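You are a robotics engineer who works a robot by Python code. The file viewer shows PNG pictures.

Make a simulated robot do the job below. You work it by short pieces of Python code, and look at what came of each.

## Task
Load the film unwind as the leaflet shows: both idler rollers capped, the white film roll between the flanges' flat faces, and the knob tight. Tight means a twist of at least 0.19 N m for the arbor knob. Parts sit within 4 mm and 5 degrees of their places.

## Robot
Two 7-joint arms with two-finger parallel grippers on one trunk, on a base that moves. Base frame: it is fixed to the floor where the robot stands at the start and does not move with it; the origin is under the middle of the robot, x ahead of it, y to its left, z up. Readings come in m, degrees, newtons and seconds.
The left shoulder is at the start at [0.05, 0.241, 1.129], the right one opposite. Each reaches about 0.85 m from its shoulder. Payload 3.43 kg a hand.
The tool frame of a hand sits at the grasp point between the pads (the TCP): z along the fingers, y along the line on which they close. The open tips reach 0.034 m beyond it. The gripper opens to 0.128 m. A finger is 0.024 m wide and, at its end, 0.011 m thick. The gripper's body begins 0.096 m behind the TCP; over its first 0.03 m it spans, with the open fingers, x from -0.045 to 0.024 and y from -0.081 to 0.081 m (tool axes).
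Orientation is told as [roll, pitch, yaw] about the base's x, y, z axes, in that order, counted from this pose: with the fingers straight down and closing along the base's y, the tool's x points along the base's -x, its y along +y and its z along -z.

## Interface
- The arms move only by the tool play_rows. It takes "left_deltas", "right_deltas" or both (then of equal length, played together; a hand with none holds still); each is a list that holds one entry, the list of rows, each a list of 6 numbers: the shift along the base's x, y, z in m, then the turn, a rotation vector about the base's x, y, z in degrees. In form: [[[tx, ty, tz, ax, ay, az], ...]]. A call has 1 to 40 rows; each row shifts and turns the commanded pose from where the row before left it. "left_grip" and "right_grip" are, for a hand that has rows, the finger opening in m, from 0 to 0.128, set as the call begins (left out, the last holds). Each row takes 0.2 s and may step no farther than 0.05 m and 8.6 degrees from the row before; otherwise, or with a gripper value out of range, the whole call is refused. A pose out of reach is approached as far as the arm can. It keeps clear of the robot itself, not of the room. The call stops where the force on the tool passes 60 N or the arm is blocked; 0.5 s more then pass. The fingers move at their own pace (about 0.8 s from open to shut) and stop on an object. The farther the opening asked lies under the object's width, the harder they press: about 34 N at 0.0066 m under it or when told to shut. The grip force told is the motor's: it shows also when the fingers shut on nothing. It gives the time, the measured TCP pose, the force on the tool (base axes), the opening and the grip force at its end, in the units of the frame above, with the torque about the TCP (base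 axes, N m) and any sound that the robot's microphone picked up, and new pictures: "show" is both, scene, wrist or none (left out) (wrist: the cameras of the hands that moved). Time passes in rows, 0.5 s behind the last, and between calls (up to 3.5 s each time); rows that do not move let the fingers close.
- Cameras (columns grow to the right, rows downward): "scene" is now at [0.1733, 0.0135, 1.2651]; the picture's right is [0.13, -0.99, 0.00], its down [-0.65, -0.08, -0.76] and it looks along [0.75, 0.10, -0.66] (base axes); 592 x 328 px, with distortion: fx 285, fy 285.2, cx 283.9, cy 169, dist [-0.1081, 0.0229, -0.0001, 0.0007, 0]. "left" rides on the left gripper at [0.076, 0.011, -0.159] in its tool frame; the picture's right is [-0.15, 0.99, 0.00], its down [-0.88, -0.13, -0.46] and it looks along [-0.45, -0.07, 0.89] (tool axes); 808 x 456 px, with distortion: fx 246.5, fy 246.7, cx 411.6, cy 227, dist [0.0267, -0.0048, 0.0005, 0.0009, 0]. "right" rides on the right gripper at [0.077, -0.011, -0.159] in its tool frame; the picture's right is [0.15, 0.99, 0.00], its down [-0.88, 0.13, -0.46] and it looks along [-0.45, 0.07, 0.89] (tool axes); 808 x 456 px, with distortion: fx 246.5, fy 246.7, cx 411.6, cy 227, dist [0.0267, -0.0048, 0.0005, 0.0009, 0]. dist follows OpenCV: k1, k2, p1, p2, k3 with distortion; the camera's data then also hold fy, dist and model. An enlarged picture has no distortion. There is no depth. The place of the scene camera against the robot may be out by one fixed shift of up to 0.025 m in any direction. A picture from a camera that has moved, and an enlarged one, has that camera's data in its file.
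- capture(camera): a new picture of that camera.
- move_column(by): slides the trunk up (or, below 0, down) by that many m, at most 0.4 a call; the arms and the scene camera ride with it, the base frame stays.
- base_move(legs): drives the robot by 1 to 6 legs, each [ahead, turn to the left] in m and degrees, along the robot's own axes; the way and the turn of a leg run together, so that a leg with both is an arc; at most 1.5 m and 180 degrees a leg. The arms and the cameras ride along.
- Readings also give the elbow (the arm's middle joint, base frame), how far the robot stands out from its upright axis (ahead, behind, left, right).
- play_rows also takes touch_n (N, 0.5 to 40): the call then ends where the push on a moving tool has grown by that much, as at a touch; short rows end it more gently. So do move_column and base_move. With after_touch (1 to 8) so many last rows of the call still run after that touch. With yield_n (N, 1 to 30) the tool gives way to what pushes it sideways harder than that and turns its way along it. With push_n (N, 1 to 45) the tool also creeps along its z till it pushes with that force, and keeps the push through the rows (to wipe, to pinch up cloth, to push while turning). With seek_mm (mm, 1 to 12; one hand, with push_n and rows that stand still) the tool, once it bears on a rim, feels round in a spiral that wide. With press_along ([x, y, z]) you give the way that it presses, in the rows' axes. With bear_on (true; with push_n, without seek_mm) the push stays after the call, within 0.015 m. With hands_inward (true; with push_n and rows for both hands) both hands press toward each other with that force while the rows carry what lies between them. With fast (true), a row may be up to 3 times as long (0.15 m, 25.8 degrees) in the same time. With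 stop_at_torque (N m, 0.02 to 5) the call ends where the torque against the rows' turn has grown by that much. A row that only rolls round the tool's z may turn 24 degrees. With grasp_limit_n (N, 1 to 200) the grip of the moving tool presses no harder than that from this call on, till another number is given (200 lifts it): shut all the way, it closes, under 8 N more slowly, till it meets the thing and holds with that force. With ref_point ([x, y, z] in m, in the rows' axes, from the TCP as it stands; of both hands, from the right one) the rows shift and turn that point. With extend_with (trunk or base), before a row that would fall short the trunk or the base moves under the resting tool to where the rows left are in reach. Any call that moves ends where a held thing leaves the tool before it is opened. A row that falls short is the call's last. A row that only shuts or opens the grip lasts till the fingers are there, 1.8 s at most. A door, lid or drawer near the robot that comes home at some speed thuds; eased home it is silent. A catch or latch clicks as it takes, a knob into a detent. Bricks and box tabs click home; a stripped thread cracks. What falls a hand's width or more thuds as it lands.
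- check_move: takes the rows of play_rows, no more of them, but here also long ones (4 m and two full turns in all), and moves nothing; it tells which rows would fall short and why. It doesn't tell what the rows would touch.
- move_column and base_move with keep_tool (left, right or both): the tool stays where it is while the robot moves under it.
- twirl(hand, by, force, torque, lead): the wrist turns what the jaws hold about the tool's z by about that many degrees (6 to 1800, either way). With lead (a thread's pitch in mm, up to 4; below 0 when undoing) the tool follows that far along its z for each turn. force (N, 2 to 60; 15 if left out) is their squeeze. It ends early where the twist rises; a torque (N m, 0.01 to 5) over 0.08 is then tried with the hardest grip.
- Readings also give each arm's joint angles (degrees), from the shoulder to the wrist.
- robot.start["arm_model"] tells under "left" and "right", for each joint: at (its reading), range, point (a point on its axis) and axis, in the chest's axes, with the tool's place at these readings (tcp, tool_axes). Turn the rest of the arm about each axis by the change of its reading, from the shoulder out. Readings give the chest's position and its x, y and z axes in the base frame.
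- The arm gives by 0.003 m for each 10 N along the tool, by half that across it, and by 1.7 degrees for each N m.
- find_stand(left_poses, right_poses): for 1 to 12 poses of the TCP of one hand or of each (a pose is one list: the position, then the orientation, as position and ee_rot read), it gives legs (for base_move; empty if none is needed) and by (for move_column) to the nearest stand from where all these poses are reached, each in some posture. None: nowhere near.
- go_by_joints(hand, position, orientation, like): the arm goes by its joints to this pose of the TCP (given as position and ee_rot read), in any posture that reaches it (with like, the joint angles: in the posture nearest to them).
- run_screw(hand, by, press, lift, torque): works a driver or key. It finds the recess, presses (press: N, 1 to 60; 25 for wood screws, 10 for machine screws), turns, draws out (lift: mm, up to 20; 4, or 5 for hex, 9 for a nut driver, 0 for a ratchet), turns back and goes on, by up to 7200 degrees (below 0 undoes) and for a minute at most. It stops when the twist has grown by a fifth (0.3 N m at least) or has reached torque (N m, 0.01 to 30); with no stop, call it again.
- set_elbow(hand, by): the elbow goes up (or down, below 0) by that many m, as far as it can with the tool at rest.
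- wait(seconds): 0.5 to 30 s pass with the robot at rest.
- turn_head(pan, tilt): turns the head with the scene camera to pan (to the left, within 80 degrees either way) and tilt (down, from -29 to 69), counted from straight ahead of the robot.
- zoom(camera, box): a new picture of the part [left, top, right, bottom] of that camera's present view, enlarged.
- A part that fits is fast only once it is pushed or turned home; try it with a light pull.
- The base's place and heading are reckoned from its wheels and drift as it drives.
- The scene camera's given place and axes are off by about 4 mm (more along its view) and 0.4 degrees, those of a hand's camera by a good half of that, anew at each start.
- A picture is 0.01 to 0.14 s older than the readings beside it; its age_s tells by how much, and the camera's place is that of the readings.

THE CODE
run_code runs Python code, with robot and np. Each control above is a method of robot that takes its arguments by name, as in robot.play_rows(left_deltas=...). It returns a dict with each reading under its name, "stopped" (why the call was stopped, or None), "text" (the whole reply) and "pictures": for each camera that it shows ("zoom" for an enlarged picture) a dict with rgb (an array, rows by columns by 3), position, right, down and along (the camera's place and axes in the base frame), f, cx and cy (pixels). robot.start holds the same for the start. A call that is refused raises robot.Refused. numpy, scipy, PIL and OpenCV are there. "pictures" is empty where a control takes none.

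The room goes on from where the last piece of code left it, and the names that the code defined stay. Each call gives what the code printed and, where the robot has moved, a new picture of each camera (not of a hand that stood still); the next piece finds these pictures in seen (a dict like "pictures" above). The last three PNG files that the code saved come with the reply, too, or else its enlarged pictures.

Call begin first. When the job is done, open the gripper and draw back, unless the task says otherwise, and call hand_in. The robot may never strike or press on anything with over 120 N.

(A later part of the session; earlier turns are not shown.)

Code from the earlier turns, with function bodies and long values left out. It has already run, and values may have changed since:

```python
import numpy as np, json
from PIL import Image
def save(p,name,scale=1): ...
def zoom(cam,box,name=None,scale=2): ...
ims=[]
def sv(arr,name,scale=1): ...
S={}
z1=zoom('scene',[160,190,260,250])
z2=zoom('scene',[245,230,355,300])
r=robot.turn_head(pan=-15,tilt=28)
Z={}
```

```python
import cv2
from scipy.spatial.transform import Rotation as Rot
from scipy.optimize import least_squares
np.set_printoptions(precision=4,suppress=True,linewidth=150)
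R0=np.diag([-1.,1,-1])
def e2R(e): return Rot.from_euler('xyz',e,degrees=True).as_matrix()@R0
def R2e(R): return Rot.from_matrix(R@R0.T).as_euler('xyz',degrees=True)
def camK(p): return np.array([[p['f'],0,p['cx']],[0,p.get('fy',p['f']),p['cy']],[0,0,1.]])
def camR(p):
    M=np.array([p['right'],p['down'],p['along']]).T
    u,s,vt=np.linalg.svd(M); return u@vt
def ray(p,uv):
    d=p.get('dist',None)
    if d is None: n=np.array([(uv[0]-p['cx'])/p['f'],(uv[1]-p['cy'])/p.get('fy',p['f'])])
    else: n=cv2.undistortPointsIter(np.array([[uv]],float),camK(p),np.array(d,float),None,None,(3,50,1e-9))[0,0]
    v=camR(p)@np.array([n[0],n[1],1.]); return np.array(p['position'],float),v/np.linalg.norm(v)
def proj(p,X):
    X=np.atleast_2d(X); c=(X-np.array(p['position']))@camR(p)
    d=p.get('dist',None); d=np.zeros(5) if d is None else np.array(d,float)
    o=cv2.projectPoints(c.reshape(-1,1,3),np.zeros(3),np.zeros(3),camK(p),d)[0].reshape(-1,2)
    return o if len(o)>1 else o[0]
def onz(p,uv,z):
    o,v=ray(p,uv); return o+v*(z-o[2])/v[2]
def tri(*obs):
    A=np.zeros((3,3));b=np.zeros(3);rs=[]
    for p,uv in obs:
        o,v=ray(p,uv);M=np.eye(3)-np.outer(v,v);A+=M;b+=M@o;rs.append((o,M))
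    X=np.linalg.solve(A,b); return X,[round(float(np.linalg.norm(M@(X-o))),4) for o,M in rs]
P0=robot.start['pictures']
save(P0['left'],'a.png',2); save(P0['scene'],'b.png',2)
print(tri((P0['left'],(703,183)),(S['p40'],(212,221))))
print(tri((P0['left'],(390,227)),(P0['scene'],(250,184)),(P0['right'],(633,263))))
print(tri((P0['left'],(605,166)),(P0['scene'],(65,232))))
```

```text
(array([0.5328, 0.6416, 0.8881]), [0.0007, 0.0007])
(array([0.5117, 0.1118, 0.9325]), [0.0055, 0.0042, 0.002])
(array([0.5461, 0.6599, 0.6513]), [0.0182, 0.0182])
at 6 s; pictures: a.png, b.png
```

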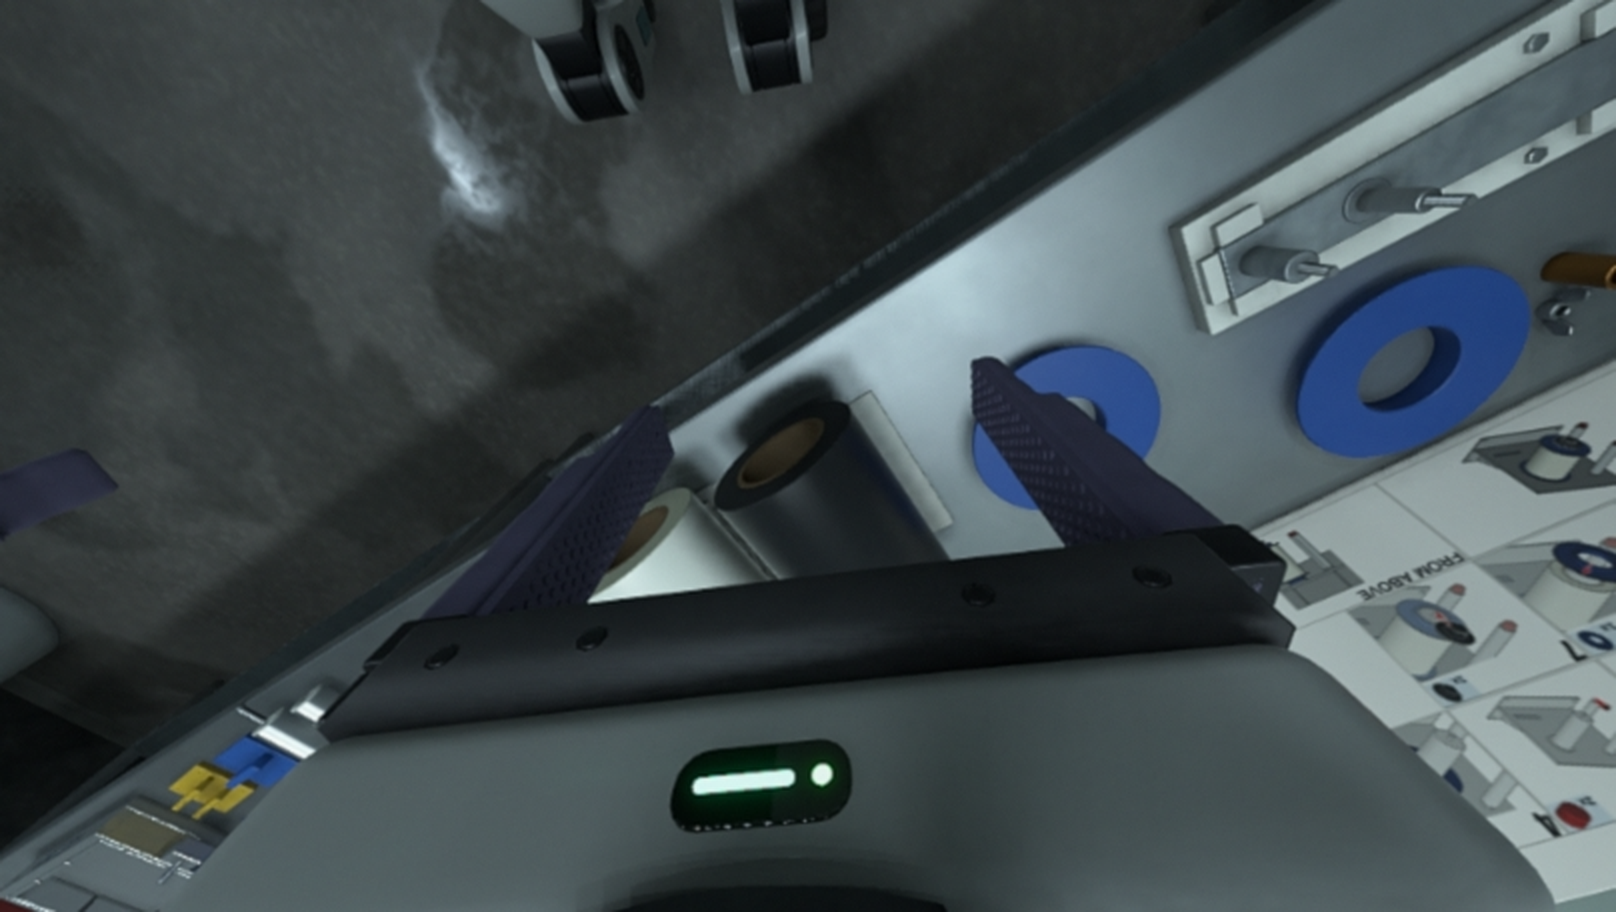

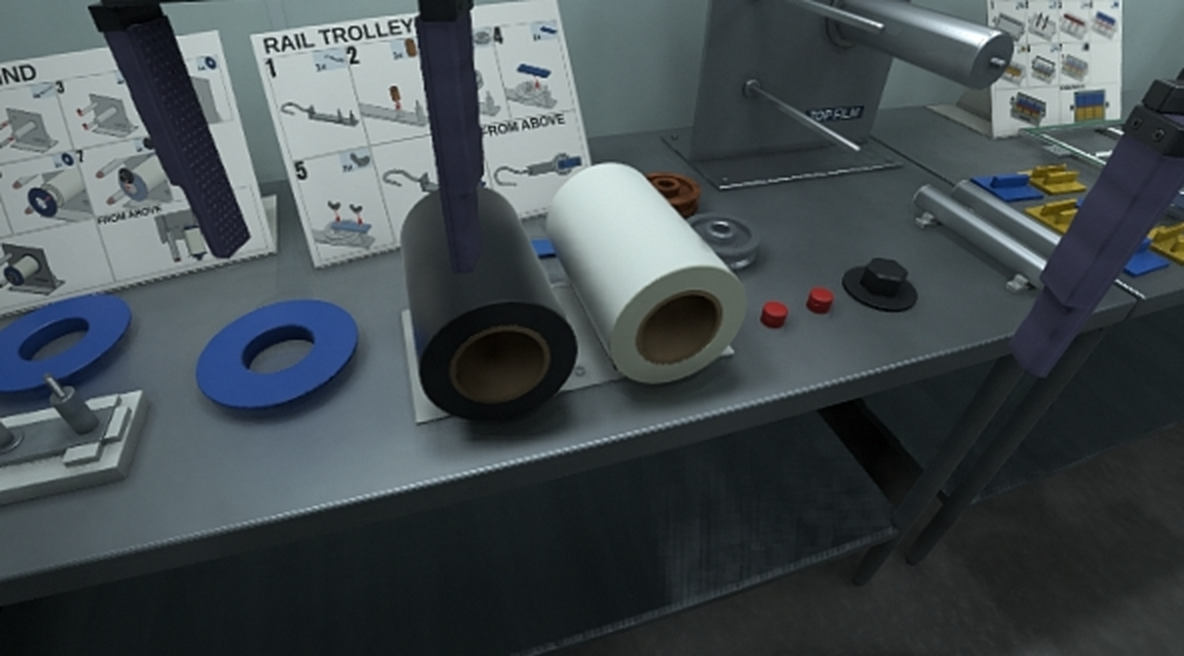

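```python
zt=0.87
sc=P0['scene']
e1=onz(sc,(5,288),zt); e2=onz(sc,(250,226),zt); e3=onz(sc,(500,168),zt)
print(e1,e2,e3, np.degrees(np.arctan2(*(e1-e3)[[1,0]])))
l1=onz(P0['left'],(350,209),zt); l2=onz(P0['left'],(660,8),zt); print(l1,l2,np.degrees(np.arctan2(*(l2-l1)[[1,0]])))
for n,uv,h in [('cap1',(387,154),.015),('cap2',(410,147),.015),('knob',(442,134),.025),('flangeN',(139,175),.018),('baseFL',(361,94),.005),('baseFR',(450,84),.005),('r1 far',(461,99),.025),('white front',(339,163),.06)]:
    print(n,onz(sc,uv,zt+h))
z=Z['m15_stand']
for n,uv in [('baseFL',(200,316)),('baseFR',(385,252)),('baseBL',(125,269)),('plateL',(164,290)),('plateR',(346,236))]:
    print(n,onz(z,uv,zt+.005))
```

```text
[0.2917 0.4632 0.87  ] [0.4685 0.1111 0.87  ] [ 0.6916 -0.4109  0.87  ] 114.58565726563023
[0.4984 0.0289 0.87  ] [0.2764 0.5156 0.87  ] 114.51401103863668
cap1 [ 0.6872 -0.1481  0.885 ]
cap2 [ 0.7214 -0.2058  0.885 ]
knob [ 0.7729 -0.2913  0.895 ]
flangeN [0.5481 0.359  0.888 ]
baseFL [ 0.9976 -0.1171  0.875 ]
baseFR [ 1.132  -0.4333  0.875 ]
r1 far [ 0.9773 -0.4093  0.895 ]
white front [ 0.5864 -0.0352  0.93  ]
baseFL [ 0.995 -0.118  0.875]
baseFR [ 1.1476 -0.4478  0.875 ]
baseBL [ 1.1867 -0.0273  0.875 ]
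plateL [ 1.092  -0.0789  0.875 ]
plateR [ 1.2362 -0.41    0.875 ]
at 6 s; pictures: none, as the robot has not moved
```

```python
import time
AM=robot.start['arm_model']
def fk_chest(h,q):
    m=AM[h]; R=np.eye(3); t=np.zeros(3); pts=[]; axs=[]
    for i in range(7):
        p=np.array(m['point'][i]); a=np.array(m['axis'][i]); a=a/np.linalg.norm(a)
        pts.append(R@p+t); axs.append(R@a)
        Ri=Rot.from_rotvec(a*np.radians(q[i]-m['at'][i])).as_matrix()
        t=R@(p-Ri@p)+t; R=R@Ri
    T=np.array(m['tool_axes']).T
    return R@np.array(m['tcp'])+t, R@T, np.array(pts), np.array(axs)
for h in ['left','right']:
    print(h,fk_chest(h,[0]*7))
last=r
def st(r,hands=('left','right')):
    global last
    last=r
    s='stopped=%s t=%s'%(r['stopped'],r.get('clock'))
    for h in hands:
        s+='\n %s p=%s e=%s F=%s T=%s w=%s gf=%s q=%s elb=%s'%(h[0],r[h+'_position'],r[h+'_ee_rot'],r[h+'_wrist_force'],r[h+'_ft_torque'],r[h+'_gripper_width'],r[h+'_grip_force'],r[h+'_joint angles'],r[h+'_elbow'])
    s+='\n base=%s chest=%s'%(r['robot x, y, heading'],r['chest position'])
    print(s)
    known=('clock','left_','right_','trunk travel','robot x','stands out','chest ','head pan')
    ex=[l for l in r['text'].split('\n') if not l.startswith(known)]
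    if ex: print(' extra:',ex)
r=robot.turn_head(pan=-70,tilt=45); st(r)
```

```text
left (array([ 0.0502,  0.2412, -0.846 ]), array([[-1.    , -0.    ,  0.0001],
       [-0.    ,  1.    ,  0.    ],
       [-0.0001,  0.    , -1.    ]]), array([[ 0.05  ,  0.1767,  0.    ],
       [ 0.05  ,  0.2411,  0.    ],
       [ 0.05  ,  0.2412, -0.093 ],
       [ 0.0701,  0.2412, -0.3101],
       [ 0.0501,  0.2412, -0.406 ],
       [ 0.0501,  0.2412, -0.61  ],
       [ 0.0502,  0.2412, -0.665 ]]), array([[ 0.    , -1.    ,  0.    ],
       [ 1.    ,  0.    ,  0.    ],
       [-0.0001, -0.    ,  1.    ],
       [ 0.    , -1.    ,  0.    ],
       [ 0.    ,  0.    ,  1.    ],
       [ 0.    , -1.    ,  0.    ],
       [-0.0001, -0.    ,  1.    ]]))
right (array([ 0.0499, -0.2412, -0.846 ]), array([[-1.    , -0.    , -0.0001],
       [-0.    ,  1.    , -0.    ],
       [ 0.0001, -0.    , -1.    ]]), array([[ 0.05  , -0.1768,  0.    ],
       [ 0.05  , -0.2412,  0.    ],
       [ 0.0499, -0.2412, -0.093 ],
       [ 0.07  , -0.2412, -0.3099],
       [ 0.05  , -0.2412, -0.406 ],
       [ 0.0499, -0.2411, -0.61  ],
       [ 0.0499, -0.2412, -0.665 ]]), array([[ 0.    , -1.    ,  0.    ],
       [-1.    ,  0.    ,  0.0001],
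       [-0.    ,  0.    , -1.    ],
       [ 0.    , -1.    , -0.    ],
       [-0.0001, -0.0001, -1.    ],
       [ 0.0001, -1.    ,  0.    ],
       [-0.0001, -0.    , -1.    ]]))
stopped=None t=8.1
 l p=[0.4097, 0.1614, 1.1463] e=[0.1, -0.1, 0.1] F=[0.5, 0.1, 0.1] T=[0.02, 0.0, 0.0] w=0.1281 gf=0.1 q=[115.3, 34.6, -76.4, 93.4, -65.3, 115.2, -112.9] elb=[0.2893, 0.4028, 1.2462]
 r p=[0.4009, -0.2757, 1.1168] e=[0.0, 0.1, -0.1] F=[0.4, 0.7, 0.4] T=[-0.02, -0.05, 0.03] w=0.128 gf=0.0 q=[-23.8, 135.6, 43.3, 101.4, -48.0, 90.8, -141.7] elb=[0.1566, -0.45, 1.3342]
 base=[-0.0007, -0.0009, -0.1] chest=[-0.0, 0.0005, 1.1292]
at 8 s; pictures: scene
```

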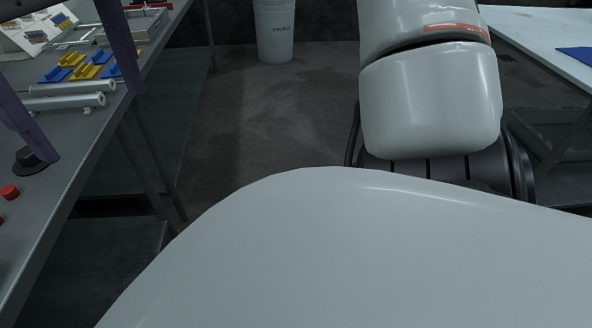

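```python
p=r['pictures']['scene']
print(onz(p,(480,8),.85),onz(p,(590,85),.85),onz(p,(275,60),0))
r=robot.turn_head(pan=-80,tilt=20); save(r['pictures']['scene'],'a.png',2); pa=r['pictures']['scene']
r=robot.turn_head(pan=0,tilt=69); save(r['pictures']['scene'],'b.png',2)
pr=P0['right']
for uv in [(475,50),(565,65),(540,60)]: print(onz(pr,uv,0.05))
```

```text
[-0.3597 -2.073   0.85  ] [-0.596  -1.2129  0.85  ] [ 1.1684 -2.7429  0.    ]
[ 0.1117 -0.0583  0.05  ]
[0.1103 0.3209 0.05  ]
[0.1078 0.2132 0.05  ]
at 11 s; pictures: scene, a.png, b.png
```

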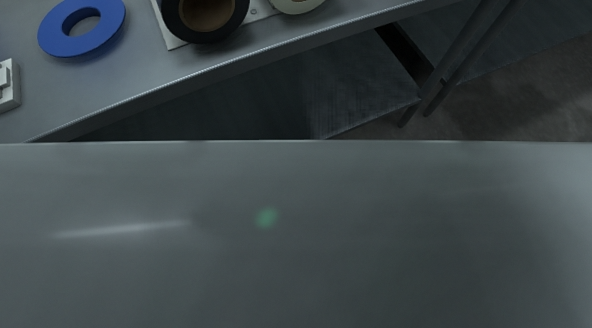

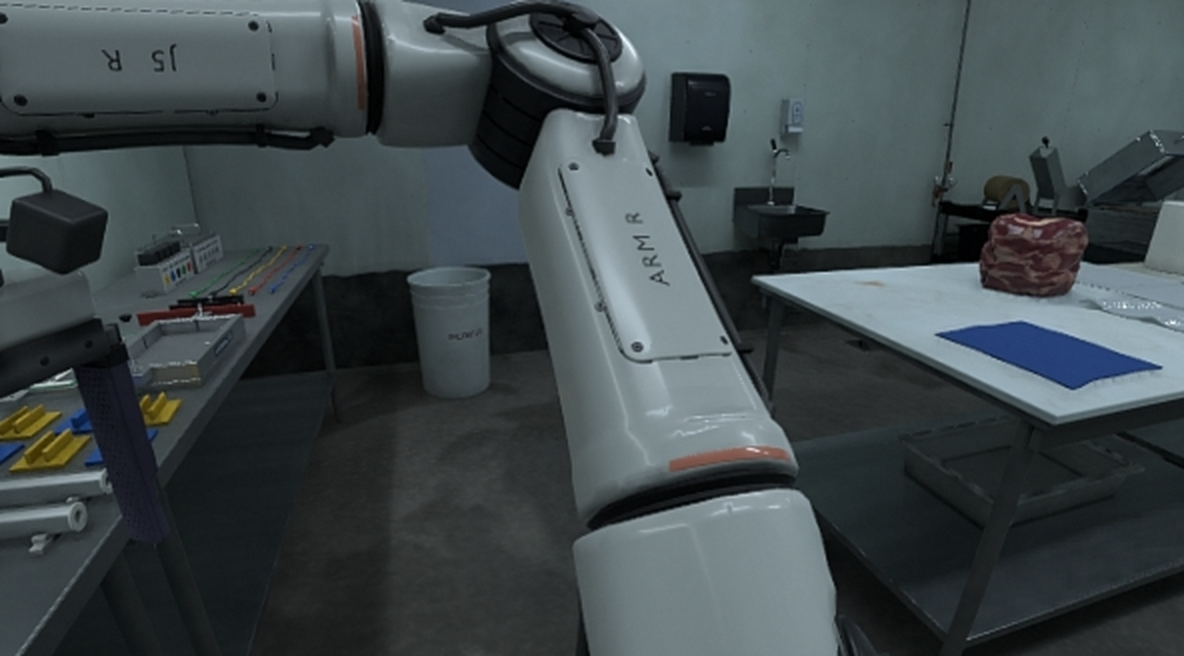

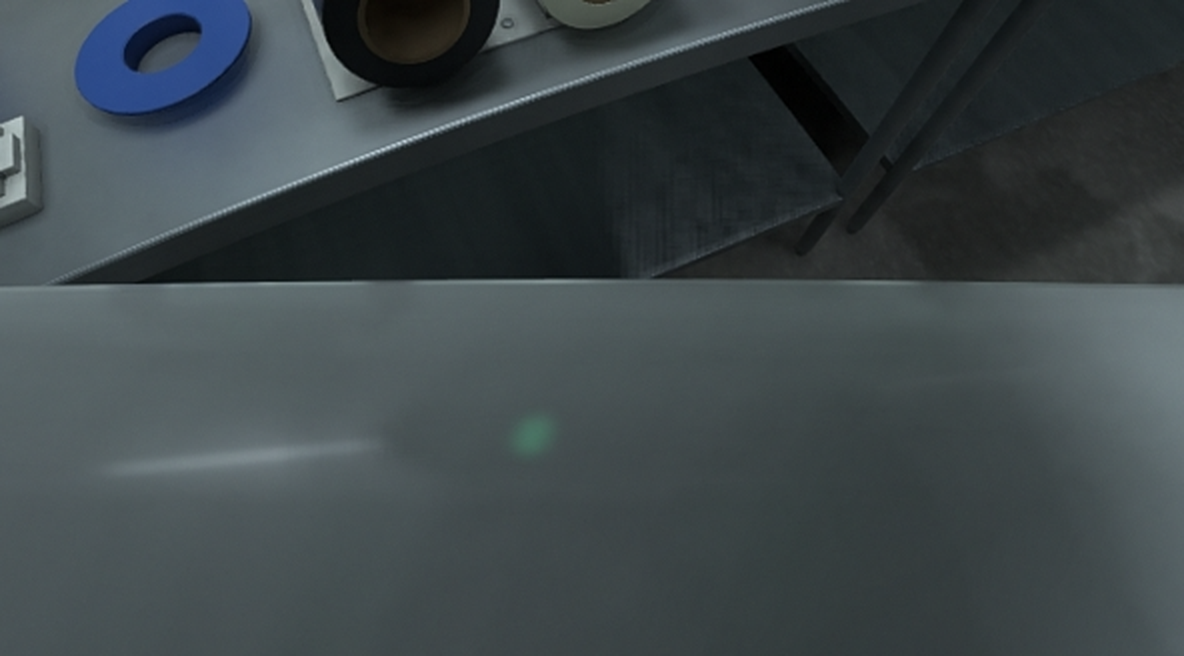

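```python
print(onz(pa,(527,210),.85))
robot.turn_head(pan=0,tilt=30)
r=robot.base_move(legs=[[0,-62.5],[0.58,0],[0,87]]); st(r)
save(r['pictures']['scene'],'a.png',2)
```

```text
[-0.6159 -1.0848  0.85  ]
stopped=None t=22.7
 l p=[0.5608, -0.22, 1.1461] e=[0.1, 0.0, 24.8] F=[0.3, -0.1, 0.3] T=[0.0, 0.04, 0.04] w=0.1281 gf=0.1 q=[115.2, 34.6, -76.3, 93.5, -65.3, 115.2, -112.9] elb=[0.3483, -0.0513, 1.2449]
 r p=[0.7358, -0.6205, 1.1158] e=[0.0, 0.0, 24.6] F=[-0.6, 0.5, 1.1] T=[0.02, -0.01, -0.02] w=0.128 gf=0.0 q=[-23.7, 135.6, 43.3, 101.4, -48.0, 90.8, -141.7] elb=[0.5857, -0.8785, 1.3351]
 base=[0.2572, -0.5347, 24.8] chest=[0.2565, -0.5381, 1.1288]
at 23 s; pictures: scene, right, left, a.png
```

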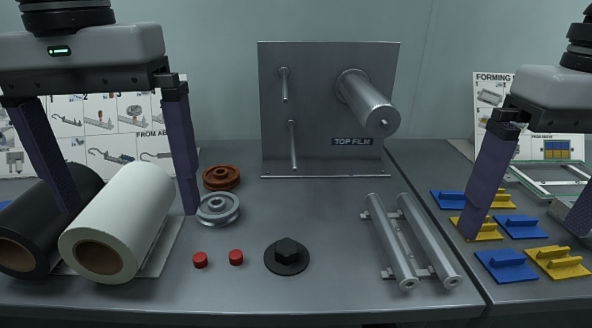

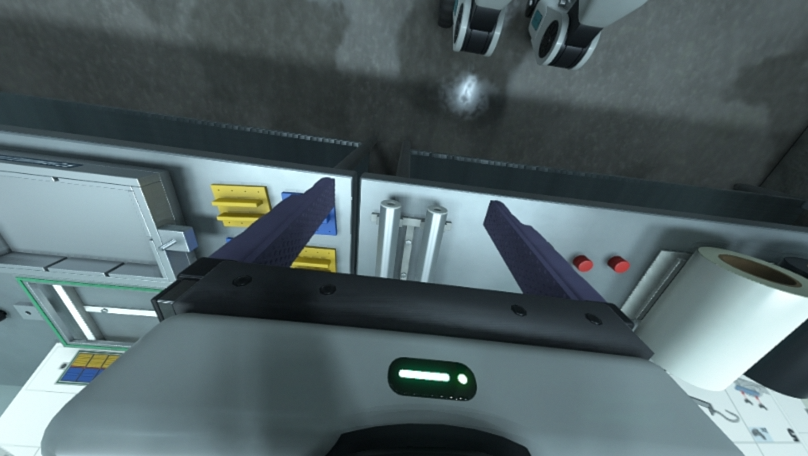

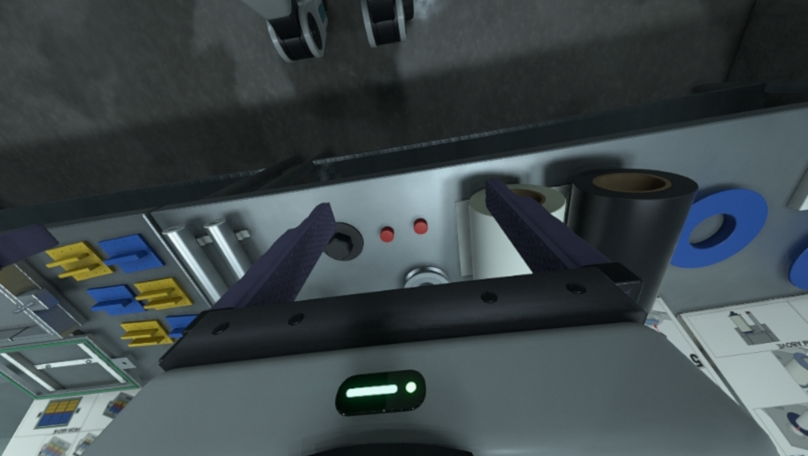

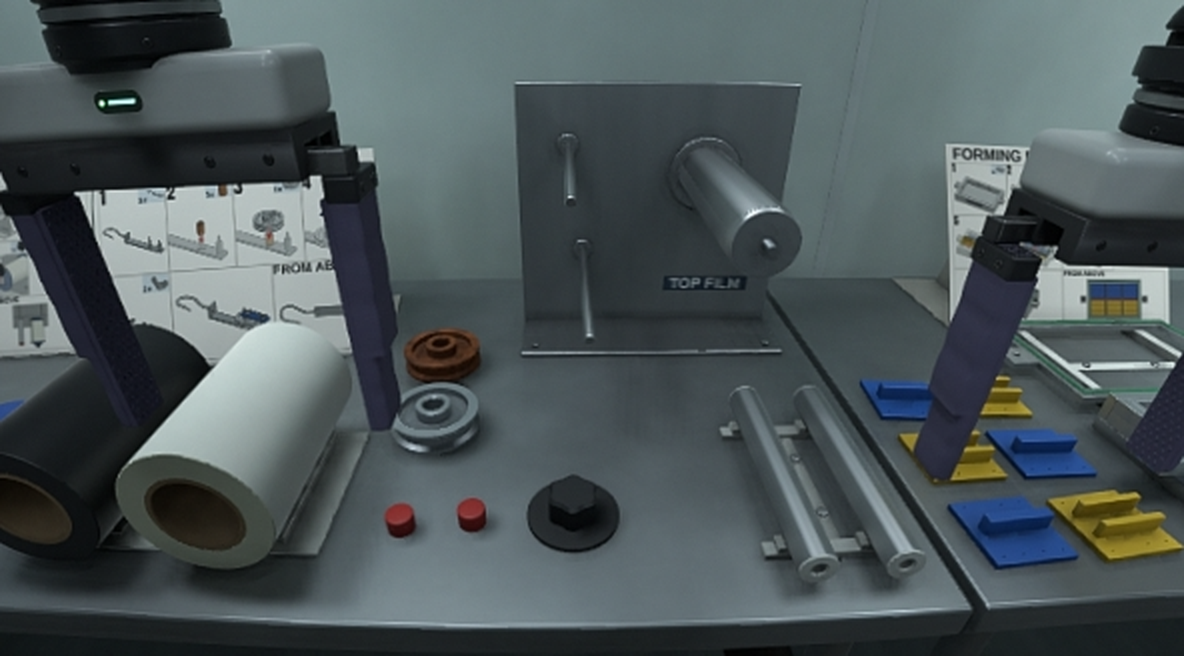

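```python
TH=24.6
def RW(): return Rot.from_euler('z',TH,degrees=True).as_matrix()   # bench->base
def toW(x): return RW().T@np.asarray(x,float)
def toB(x): return RW()@np.asarray(x,float)
def W(p):
    if p.get('W'): return p
    q=dict(p)
    for k in ('position','right','down','along'): q[k]=toW(p[k])
    q['W']=True; return q
def pose(h,r=None):
    r=r or last
    return toW(r[h+'_position']), RW().T@e2R(r[h+'_ee_rot'])
def st(r,hands=('left','right'),q=True):
    global last
    last=r
    s='stopped=%s t=%s'%(r['stopped'],r.get('clock'))
    for h in hands:
        p,R=pose(h,r)
        s+='\n %s p=%s z=%s x=%s F=%s T=%s w=%s gf=%s'%(h[0],p,R[:,2].round(3),R[:,0].round(3),toW(r[h+'_wrist_force']).round(1),toW(r[h+'_ft_torque']).round(2),r[h+'_gripper_width'],r[h+'_grip_force'])
        if q: s+='\n    q=%s elb=%s'%(r[h+'_joint angles'],toW(r[h+'_elbow']).round(3))
    s+='\n chest=%s hd=%s'%(toW(r['chest position']),r['robot x, y, heading'][2])
    print(s)
    known=('clock','left_position','right_position','left_ee','right_ee','left_wrist_f','right_wrist_f','left_ft','right_ft','left_grip','right_grip','left_joint','right_joint','left_elbow','right_elbow','trunk travel','robot x','stands out','chest ','head pan')
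    ex=[l for l in r['text'].split('\n') if not l.startswith(known)]
    if ex: print(' extra:',ex)
    return r
def chestW(r=None):
    r=r or last
    return toW(r['chest position']), RW().T@np.array(r['chest axes']).T
def fkW(h,q,ch=None):
    c,C=ch or chestW()
    p,R,pts,axs=fk_chest(h,q)
    return c+C@p, C@R, c+pts@C.T, axs@C.T
def ik(h,p,R,q0,ch=None,margin=3,iters=80):
    rg=np.array(AM[h]['range']); q=np.array(q0,float)
    for it in range(iters):
        pp,RR,pts,axs=fkW(h,q,ch)
        e=np.r_[p-pp,0.3*Rot.from_matrix(R@RR.T).as_rotvec()]
        if np.linalg.norm(e)<2e-4: return q
        J=np.vstack([np.cross(axs,pp-pts).T,0.3*axs.T])
        act=np.ones(7,bool)
        for k in range(3):
            Ja=J*act
            dq=np.degrees(Ja.T@np.linalg.solve(Ja@Ja.T+1e-4*np.eye(6),e))
            bad=((q<=rg[:,0]+margin+1e-6)&(dq<0))|((q>=rg[:,1]-margin-1e-6)&(dq>0))
            if not bad.any(): break
            act&=~bad
        dq*=min(1,20/max(1e-9,np.abs(dq).max()))
        q=np.clip(q+dq,rg[:,0]+margin,rg[:,1]-margin)
    return None
def iks(h,p,R,n=40,ch=None,seed=0,show=True):
    rg=np.array(AM[h]['range']); rs=np.random.RandomState(seed); out=[]
    for i in range(n):
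        q=ik(h,np.array(p,float),R,rs.uniform(rg[:,0],rg[:,1]),ch)
        if q is not None and all(np.abs(q-o).max()>20 for o in out): out.append(q)
    out.sort(key=lambda q:-np.minimum(q-rg[:,0],rg[:,1]-q).min())
    if show:
        for q in out[:10]: print('  ',q.round(0),'margin',np.minimum(q-rg[:,0],rg[:,1]-q).min().round(0),'elbow',fkW(h,q,ch)[2][3].round(2))
    return out
def Rzx(z,x):
    z=np.array(z,float); z/=np.linalg.norm(z); x=np.array(x,float); x-=z*(x@z); x/=np.linalg.norm(x)
    return np.array([x,np.cross(z,x),z]).T
def cap(cam): return W(robot.capture(camera=cam)['pictures'][cam])
def zoom(cam,box,name=None,scale=2):
    z=W(robot.zoom(camera=cam,box=[int(round(b)) for b in box])['pictures']['zoom'])
    if name: save(z,name,scale)
    return z
def rows_to(p0,Ra,p1,Rb,step=0.03,astep=7,n=None):
    d=np.array(p1,float)-p0; rv=np.degrees(Rot.from_matrix(Rb@Ra.T).as_rotvec())
    n=n or max(1,int(np.ceil(max(np.linalg.norm(d)/step,np.linalg.norm(rv)/astep))))
    return [list(map(float,np.r_[toB(d),toB(rv)]/n))]*n
def path_rows(h,wps,step=0.03,astep=7):
    p,R=pose(h); rows=[]
    for w in wps:
        p1=p if w[0] is None else np.array(w[0],float); R1=R if w[1] is None else w[1]
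        rows+=rows_to(p,R,p1,R1,step,astep); p,R=p1,R1
    return rows
def play(h,rows,grip=None,quiet=False,**kw):
    global last
    for i in range(0,len(rows),40):
        a={h+'_deltas':[rows[i:i+40]]}
        if grip is not None: a[h+'_grip']=grip
        r=robot.play_rows(**a,**kw); last=r
        if r['stopped']: break
    if not quiet or r['stopped']: st(r,(h,))
    return r
def go(h,p=None,R=None,grip=None,step=0.03,astep=7,**kw):
    return play(h,path_rows(h,[(p,R)],step,astep),grip,**kw)
def rel(h,d,grip=None,step=0.03,**kw):
    d=np.array(d,float); n=max(1,int(np.ceil(np.linalg.norm(d)/step-1e-9)))
    return play(h,[list(map(float,np.r_[toB(d)/n,0,0,0]))]*n,grip,**kw)
def grip(h,w,n=1,**kw): return play(h,[[0.]*6]*n,w,**kw)
def chk(h,wps):
    rows=path_rows(h,wps,step=0.1,astep=20)
    t=robot.check_move(**{h+'_deltas':[rows]})['text']; print(t)
def gbj(h,p,R,like=None):
    a=dict(hand=h,position=list(map(float,toB(p))),orientation=list(map(float,R2e(RW()@R))))
    if like is not None: a['like']=list(map(float,like))
    return st(robot.go_by_joints(**a),(h,))
st(r)
print(fkW('right',r['right_joint angles'])[0])
Z['f_stand']=zoom('scene',[250,35,410,180]); Z['f_roll']=zoom('scene',[340,180,480,300])
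sv(np.vstack([Z['f_stand']['rgb'],Z['f_roll']['rgb']]),'a.png',2)
S['f']=cap('scene'); S['fL']=cap('left'); S['fR']=cap('right')
print('cap1',tri((S['fL'],(421,225)),(S['fR'],(623,266))), tri((S['fL'],(421,225)),(S['fR'],(623,266)),(S['f'],(200,257))))
print('cap2',tri((S['fL'],(387,234)),(S['fR'],(586,265))), tri((S['fL'],(387,234)),(S['fR'],(586,265)),(S['f'],(236,254.5))))
print('fwd, camera up'); iks('right',[0.70,-0.60,0.97],Rzx([1,0,0],[0,0,1]))
print('45, camera up'); iks('right',[0.55,-0.80,0.90],Rzx([1,0,-1],[0,0,1]))
print('left fwd, camera up'); iks('left',[0.70,-0.60,0.97],Rzx([1,0,0],[0,0,1]));
```

```text
stopped=None t=22.7
 l p=[ 0.4183 -0.4335  1.1461] z=[-0.     0.002 -1.   ] x=[-1.    -0.003 -0.   ] F=[ 0.2 -0.2  0.3] T=[0.02 0.04 0.04] w=0.1281 gf=0.1
    q=[115.2, 34.6, -76.3, 93.5, -65.3, 115.2, -112.9] elb=[ 0.295 -0.192  1.245]
 r p=[ 0.4107 -0.8705  1.1158] z=[ 0.  0. -1.] x=[-1.  0.  0.] F=[-0.3  0.7  1.1] T=[ 0.01 -0.02 -0.02] w=0.128 gf=0.0
    q=[-23.7, 135.6, 43.3, 101.4, -48.0, 90.8, -141.7] elb=[ 0.167 -1.043  1.335]
 chest=[ 0.0092 -0.596   1.1288] hd=24.8
[ 0.4113 -0.8696  1.1163]
cap1 (array([ 0.5586, -0.4341,  0.8774]), [0.0009, 0.0009]) (array([ 0.5588, -0.4355,  0.8797]), [0.0026, 0.0005, 0.0028])
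cap2 (array([ 0.5681, -0.5033,  0.8771]), [0.0002, 0.0002]) (array([ 0.5683, -0.5035,  0.8787]), [0.0012, 0.001, 0.002])
fwd, camera up
   [ 61.  10. -79.  79. -29. -67. -90.] margin 33.0 elbow [ 0.33 -0.87  0.98]
   [  39.   -2.  -46.   80.  -48.  -51. -113.] margin 21.0 elbow [ 0.27 -0.81  0.9 ]
   [ 32. -10. -33.  79. 126.  42.  58.] margin 13.0 elbow [ 0.23 -0.77  0.88]
   [ 72.  10. -95.  79. 160.  72. 102.] margin 4.0 elbow [ 0.35 -0.87  1.03]
   [  27.  -20.  -21.   79.  -60.  -33. -133.] margin 3.0 elbow [ 0.21 -0.72  0.88]
45, camera up
   [  35.   36.  -36.  122.   21.  -90. -134.] margin 22.0 elbow [ 0.22 -1.01  0.93]
   [  53.   48.  -59.  122.   30.  -82. -118.] margin 22.0 elbow [ 0.24 -1.06  1.  ]
   [  91.   52. -103.  122. -142.   68.   84.] margin 22.0 elbow [ 0.27 -1.07  1.13]
   [  24.   18.  -19.  122.    9.  -96. -154.] margin 18.0 elbow [ 0.2  -0.93  0.87]
   [  53.   49.  -60.  122. -150.   82.   63.] margin 14.0 elbow [ 0.24 -1.06  1.01]
   [  32.   33.  -32.  122. -161.   92.   42.] margin 3.0 elbow [ 0.22 -1.    0.91]
   [ 19. -17.   3. 122. -14. -94. 169.] margin 3.0 elbow [ 0.18 -0.75  0.86]
   [ -63.  138.   45.  122. -140.   55.  102.] margin 3.0 elbow [ 0.28 -1.03  1.22]
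left fwd, camera up
   [ 62.   8. -80.  78. -29. -67. -89.] margin 31.0 elbow [ 0.33 -0.33  0.98]
   [  39.   -4.  -46.   78.  -49.  -51. -113.] margin 19.0 elbow [ 0.26 -0.39  0.9 ]
   [ 33. -11. -35.  78. 125.  43.  59.] margin 12.0 elbow [ 0.24 -0.42  0.88]
   [ 72.   9. -95.  78. 160.  72. 101.] margin 4.0 elbow [ 0.35 -0.33  1.03]
   [  28.  -20.  -23.   78.  -61.  -34. -130.] margin 3.0 elbow [ 0.21 -0.47  0.88]
at 23 s; pictures: a.png
```

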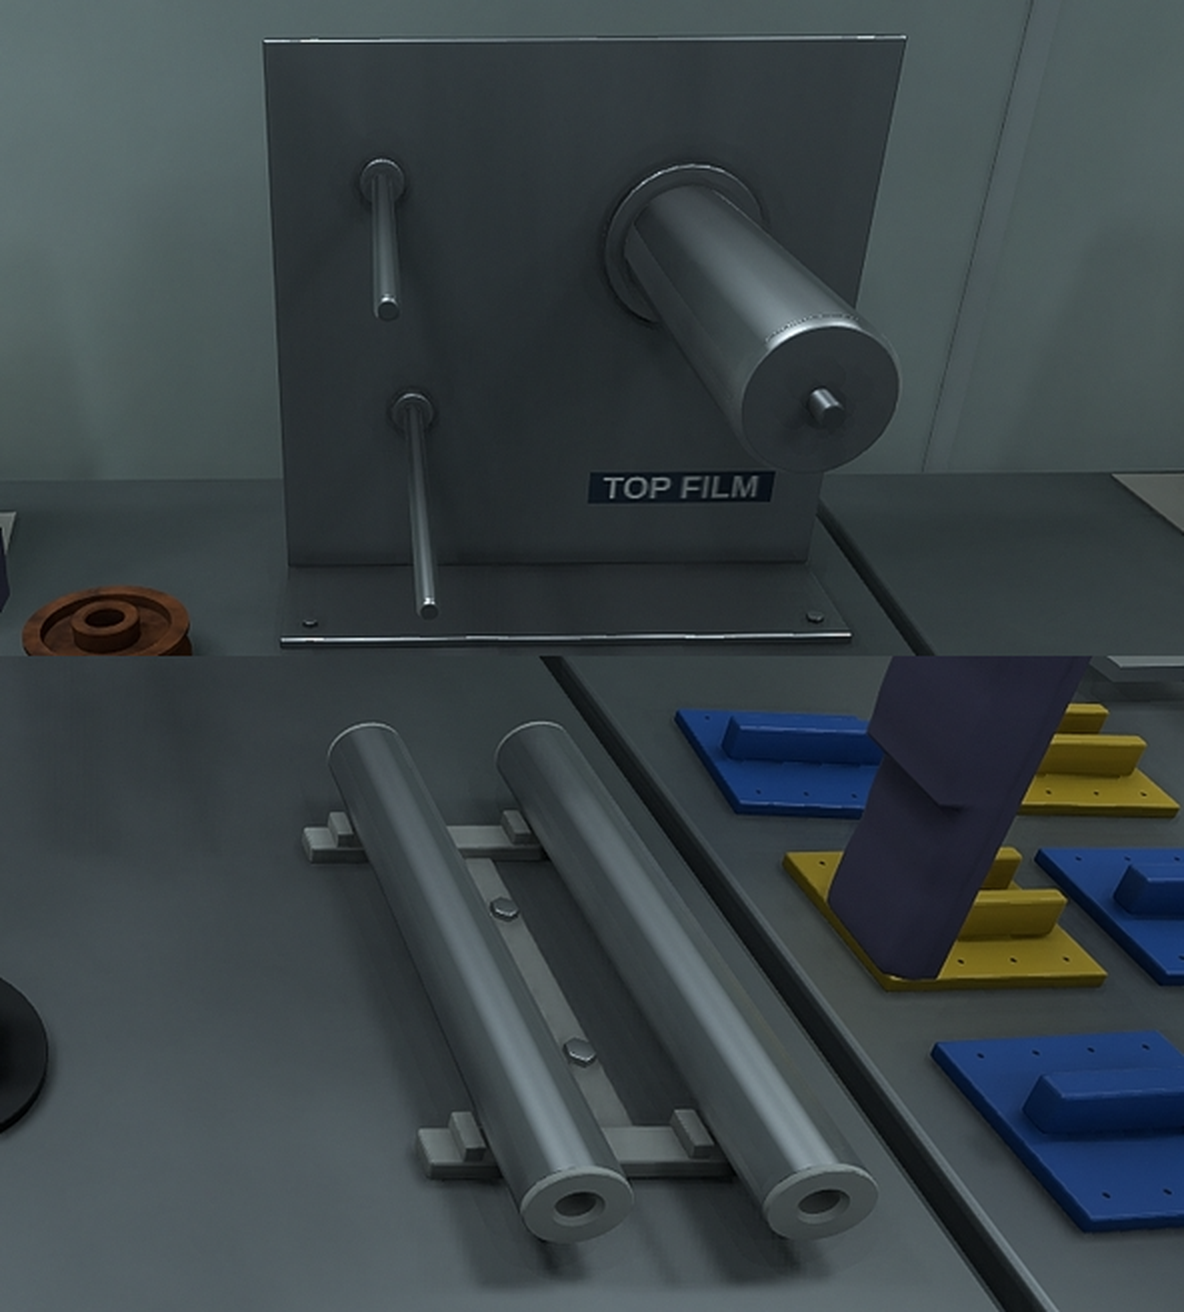

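```python
def simpath(h,q0,q1,n=10):
    for t in np.linspace(0,1,n+1):
        q=np.array(q0)*(1-t)+np.array(q1)*t
        p,R,pts,_=fkW(h,q); print('  t%.1f tcp'%t,p.round(2),'wrist',pts[5].round(2),'elbow',pts[3].round(2))
Rr=Rzx([1,0.3,-0.4],[0,0,1]); pr_=[0.50,-0.84,1.15]
o=iks('right',pr_,Rr)
simpath('right',last['right_joint angles'],o[0])
Rl=Rzx([1,-0.5,-0.4],[0,0,1]); pl_=[0.50,-0.42,1.15]
ol=iks('left',pl_,Rl)
simpath('left',last['left_joint angles'],ol[0])
```

```text
[  43.   34.    3.  137. -133.  100.   21.] margin 7.0 elbow [ 0.25 -1.01  0.96]
   [  64.   76.  -35.  137.   60.  -64. -133.] margin 7.0 elbow [ 0.15 -1.13  1.1 ]
   [  46.   60.  -11.  137. -123.   79.   37.] margin 7.0 elbow [ 0.19 -1.1   1.03]
   [   1.  116.   15.  137. -125.   33.   72.] margin 7.0 elbow [ 0.08 -1.11  1.27]
   [ -30.  101.   53.  137.   60.  -48. -123.] margin 7.0 elbow [ 0.11 -1.14  1.19]
   [  -1.  113.   18.  137.   57.  -35. -111.] margin 7.0 elbow [ 0.08 -1.12  1.26]
   [  43.   38.    1.  137.   49.  -97. -157.] margin 7.0 elbow [ 0.24 -1.03  0.96]
   [ -59.   99.   83.  137.   60.  -53. -126.] margin 7.0 elbow [ 0.12 -1.14  1.16]
   [ 150.   79. -127.  137. -120.   48.   57.] margin 7.0 elbow [ 0.11 -1.14  1.19]
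   [  6. 144.  -2. 137.   6. -16. -44.] margin 3.0 elbow [ 0.05 -1.02  1.38]
  t0.0 tcp [ 0.41 -0.87  1.12] wrist [ 0.41 -0.87  1.35] elbow [ 0.17 -1.04  1.33]
  t0.1 tcp [ 0.41 -0.93  1.12] wrist [ 0.38 -0.93  1.35] elbow [ 0.13 -1.08  1.31]
  t0.2 tcp [ 0.41 -0.97  1.11] wrist [ 0.36 -0.97  1.34] elbow [ 0.1  -1.11  1.27]
  t0.3 tcp [ 0.4  -1.    1.09] wrist [ 0.33 -1.    1.32] elbow [ 0.08 -1.13  1.22]
  t0.4 tcp [ 0.41 -1.02  1.08] wrist [ 0.32 -1.02  1.3 ] elbow [ 0.08 -1.15  1.16]
  t0.5 tcp [ 0.42 -1.02  1.06] wrist [ 0.31 -1.03  1.27] elbow [ 0.08 -1.15  1.11]
  t0.6 tcp [ 0.44 -1.    1.05] wrist [ 0.3  -1.02  1.25] elbow [ 0.1  -1.14  1.06]
  t0.7 tcp [ 0.46 -0.97  1.06] wrist [ 0.3  -1.    1.23] elbow [ 0.13 -1.12  1.02]
  t0.8 tcp [ 0.48 -0.94  1.07] wrist [ 0.3  -0.97  1.22] elbow [ 0.17 -1.09  0.98]
  t0.9 tcp [ 0.5  -0.89  1.11] wrist [ 0.3  -0.94  1.23] elbow [ 0.21 -1.05  0.96]
  t1.0 tcp [ 0.5  -0.84  1.15] wrist [ 0.29 -0.9   1.23] elbow [ 0.25 -1.01  0.96]
   [  61.   62.  -32.  136.   58.  -67. -139.] margin 8.0 elbow [ 0.2  -0.09  1.07]
   [  79.   70.  -53.  136.   59.  -58. -133.] margin 8.0 elbow [ 0.18 -0.07  1.12]
   [ -4. 136.  13. 136.  18. -17. -61.] margin 8.0 elbow [ 0.09 -0.14  1.35]
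   [  47.   35.   -8.  136.   51.  -91. -156.] margin 8.0 elbow [ 0.26 -0.18  0.97]
   [ -15.  119.   31.  136.   50.  -29. -103.] margin 8.0 elbow [ 0.12 -0.09  1.28]
   [  47.   34.   -7.  136. -130.   92.   23.] margin 8.0 elbow [ 0.26 -0.18  0.96]
   [ 149.   69. -130.  136. -124.   37.   65.] margin 8.0 elbow [ 0.13 -0.07  1.23]
   [  74.   68.  -48.  136. -121.   59.   46.] margin 8.0 elbow [ 0.18 -0.07  1.11]
   [ -15.  120.   30.  136. -131.   28.   78.] margin 8.0 elbow [ 0.12 -0.09  1.28]
   [ -57.  107.   78.  136. -122.   45.   57.] margin 8.0 elbow [ 0.15 -0.06  1.19]
  t0.0 tcp [ 0.42 -0.43  1.15] wrist [ 0.42 -0.43  1.38] elbow [ 0.3  -0.19  1.25]
  t0.1 tcp [ 0.39 -0.51  1.15] wrist [ 0.41 -0.42  1.36] elbow [ 0.3  -0.18  1.22]
  t0.2 tcp [ 0.35 -0.57  1.19] wrist [ 0.41 -0.41  1.34] elbow [ 0.3  -0.17  1.2 ]
  t0.3 tcp [ 0.33 -0.6   1.25] wrist [ 0.4  -0.39  1.33] elbow [ 0.29 -0.16  1.18]
  t0.4 tcp [ 0.33 -0.61  1.33] wrist [ 0.39 -0.38  1.31] elbow [ 0.29 -0.14  1.15]
  t0.5 tcp [ 0.36 -0.58  1.38] wrist [ 0.38 -0.37  1.29] elbow [ 0.28 -0.13  1.13]
  t0.6 tcp [ 0.41 -0.55  1.4 ] wrist [ 0.37 -0.35  1.28] elbow [ 0.27 -0.12  1.12]
  t0.7 tcp [ 0.46 -0.51  1.38] wrist [ 0.35 -0.34  1.27] elbow [ 0.25 -0.11  1.1 ]
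  t0.8 tcp [ 0.51 -0.48  1.33] wrist [ 0.34 -0.33  1.25] elbow [ 0.24 -0.1   1.09]
  t0.9 tcp [ 0.52 -0.45  1.24] wrist [ 0.32 -0.33  1.24] elbow [ 0.22 -0.09  1.08]
  t1.0 tcp [ 0.5  -0.42  1.15] wrist [ 0.3  -0.32  1.23] elbow [ 0.2  -0.09  1.07]
at 23 s; pictures: none, as the robot has not moved
```

```python
pr_=[0.52,-0.84,1.16]; pl_=[0.52,-0.42,1.16]
qr=ik('right',np.array(pr_),Rr,[64,70,-35,137,60,-64,-133]); print(qr)
simpath('right',last['right_joint angles'],qr)
ql=ik('left',np.array(pl_),Rl,[61,62,-32,136,58,-67,-139]); print(ql)
try:
    gbj('left',pl_,Rl,ql)
except robot.Refused as e: print('refused',e)
```

```text
[  65.6393   70.8157  -35.2347  132.4941   59.731   -66.0467 -136.5805]
  t0.0 tcp [ 0.41 -0.87  1.12] wrist [ 0.41 -0.87  1.35] elbow [ 0.17 -1.04  1.33]
  t0.1 tcp [ 0.42 -0.84  1.14] wrist [ 0.39 -0.92  1.36] elbow [ 0.13 -1.07  1.32]
  t0.2 tcp [ 0.44 -0.81  1.18] wrist [ 0.36 -0.96  1.35] elbow [ 0.1  -1.09  1.3 ]
  t0.3 tcp [ 0.46 -0.81  1.24] wrist [ 0.34 -0.99  1.34] elbow [ 0.07 -1.11  1.27]
  t0.4 tcp [ 0.47 -0.83  1.3 ] wrist [ 0.32 -1.01  1.32] elbow [ 0.06 -1.13  1.24]
  t0.5 tcp [ 0.49 -0.87  1.34] wrist [ 0.31 -1.02  1.29] elbow [ 0.05 -1.14  1.2 ]
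  t0.6 tcp [ 0.51 -0.91  1.35] wrist [ 0.31 -1.01  1.27] elbow [ 0.06 -1.15  1.17]
  t0.7 tcp [ 0.53 -0.93  1.33] wrist [ 0.31 -1.    1.26] elbow [ 0.08 -1.15  1.14]
  t0.8 tcp [ 0.54 -0.93  1.28] wrist [ 0.31 -0.97  1.25] elbow [ 0.1  -1.14  1.12]
  t0.9 tcp [ 0.54 -0.89  1.22] wrist [ 0.31 -0.94  1.24] elbow [ 0.13 -1.14  1.1 ]
  t1.0 tcp [ 0.52 -0.84  1.16] wrist [ 0.31 -0.9   1.24] elbow [ 0.17 -1.13  1.1 ]
[  63.8125   58.5172  -33.4305  131.5134   58.5463  -67.7467 -141.9087]
stopped=None t=27.6
 l p=[ 0.5199 -0.4198  1.1601] z=[ 0.841 -0.423 -0.337] x=[ 0.302 -0.15   0.941] F=[ 0.2  0.5 -0.1] T=[ 0.01 -0.    0.01] w=0.1281 gf=0.1
    q=[108.4, 70.7, -85.1, 131.5, 60.9, -48.0, -128.8] elb=[ 0.172 -0.071  1.172]
 chest=[ 0.0093 -0.5959  1.1288] hd=24.8
at 28 s; pictures: scene, left
```

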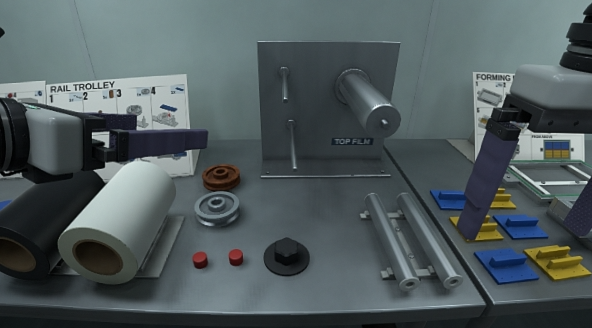

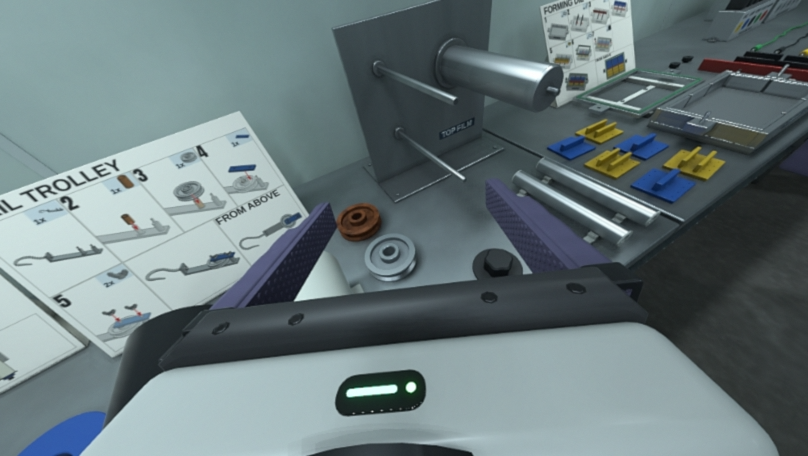

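```python
gbj('right',pr_,Rr,qr)
def zat(cam,X,half=50,full=None):
    full=full or cap(cam)
    H,Wd=full['rgb'].shape[:2]
    c=proj(full,np.array(X,float)); hw=half; hh=half*H/Wd
    l=min(max(c[0]-hw,0),Wd-2*hw); t=min(max(c[1]-hh,0),H-2*hh)
    return zoom(cam,[l,t,l+2*hw,t+2*hh])
print(tri((S['f'],(285,100)),(cap('left'),(456,100))))
print(tri((S['f'],(295,168)),(cap('left'),(463,178))))
print(tri((S['f'],(385,123)),(cap('left'),(557,90))))
```

```text
stopped=None t=30.8
 r p=[ 0.5195 -0.8409  1.1596] z=[ 0.893  0.272 -0.36 ] x=[0.345 0.103 0.933] F=[0.9 0.8 0.1] T=[ 0.01  0.03 -0.02] w=0.128 gf=0.0
    q=[0.7, 127.6, 10.6, 132.5, 49.0, -22.7, -95.3] elb=[ 0.081 -1.076  1.324]
 chest=[ 0.0093 -0.5959  1.1292] hd=24.8
(array([ 0.708 , -0.5963,  1.1381]), [0.0045, 0.0045])
(array([ 0.7166, -0.6181,  0.9877]), [0.0036, 0.0036])
(array([ 0.6839, -0.7807,  1.1033]), [0.0041, 0.0041])
at 31 s; pictures: scene, right
```

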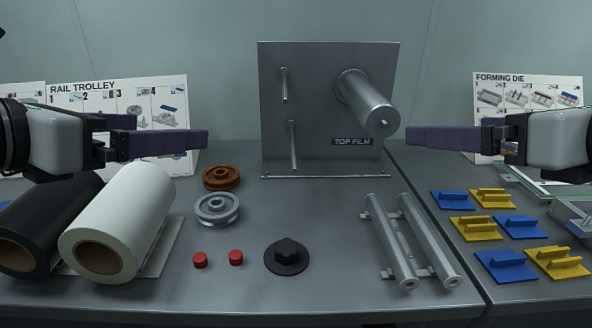

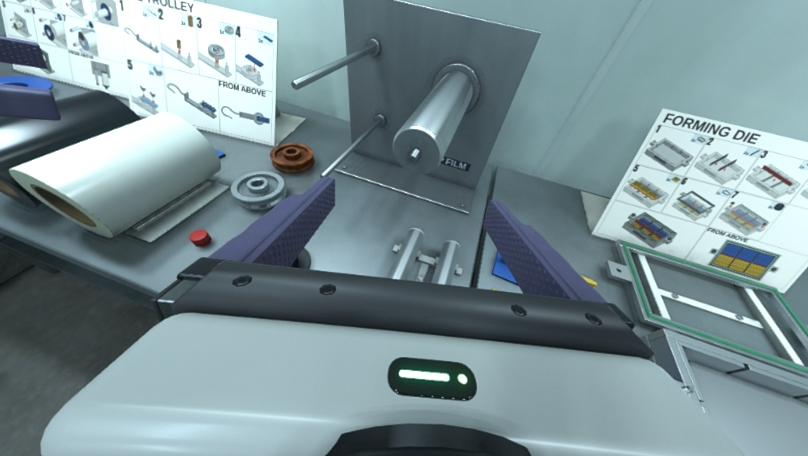

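```python
from PIL import ImageDraw
def tile(z,c=None,size=200,scale=2,marks=(),label=''):
    # crop of picture z about pixel c, with tick labels in picture px
    im=Image.fromarray(z['rgb'].astype('uint8'))
    if c is None: c=(im.width/2,im.height/2)
    l=int(round(c[0]-size/2)); t=int(round(c[1]-size/2))
    cr=im.crop((l,t,l+size,t+size)).resize((int(size*scale),int(size*scale)),Image.BICUBIC)
    d=ImageDraw.Draw(cr)
    stp=10 if size<=100 else (20 if size<=240 else 50)
    for x in range((l//stp+1)*stp,l+size,stp):
        X=(x-l+.5)*scale; d.line([(X,0),(X,6)],fill='yellow'); d.text((X-8,7),str(x),fill='yellow')
    for y in range((t//stp+1)*stp,t+size,stp):
        Y=(y-t+.5)*scale; d.line([(0,Y),(6,Y)],fill='yellow'); d.text((8,Y-5),str(y),fill='yellow')
    for m in marks:
        m=np.atleast_2d(m); P=(m-[l,t]+.5)*scale
        if len(P)==1:
            X,Y=P[0]; d.line([(X-5,Y),(X+5,Y)],fill='lime'); d.line([(X,Y-5),(X,Y+5)],fill='lime')
        else:
            for X,Y in P: d.point([(X,Y),(X+1,Y)],fill='lime')
    d.text((30,size*scale-14),label,fill='cyan')
    return np.array(cr)
def mont(ts,ncol,name):
    while len(ts)%ncol: ts=ts+[np.zeros_like(ts[0])]
    sv(np.vstack([np.hstack(ts[i:i+ncol]) for i in range(0,len(ts),ncol)]),name)
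F={c:cap(c) for c in ('left','scene','right')}
pts={'up':[0.708,-0.5963,1.1381],'lo':[0.7166,-0.6181,0.9877],'stud':[0.6839,-0.7807,1.1033]}
ZZ={}; ts=[]
for n,X in pts.items():
    for c in F:
        z=zat(c,X,half=67 if c!='scene' else 49,full=F[c]); ZZ[n,c]=z
        ts.append(tile(z,proj(z,X),130,3,[proj(z,X)],n+' '+c))
mont(ts,3,'a.png')
```

```text
at 31 s; pictures: a.png
```

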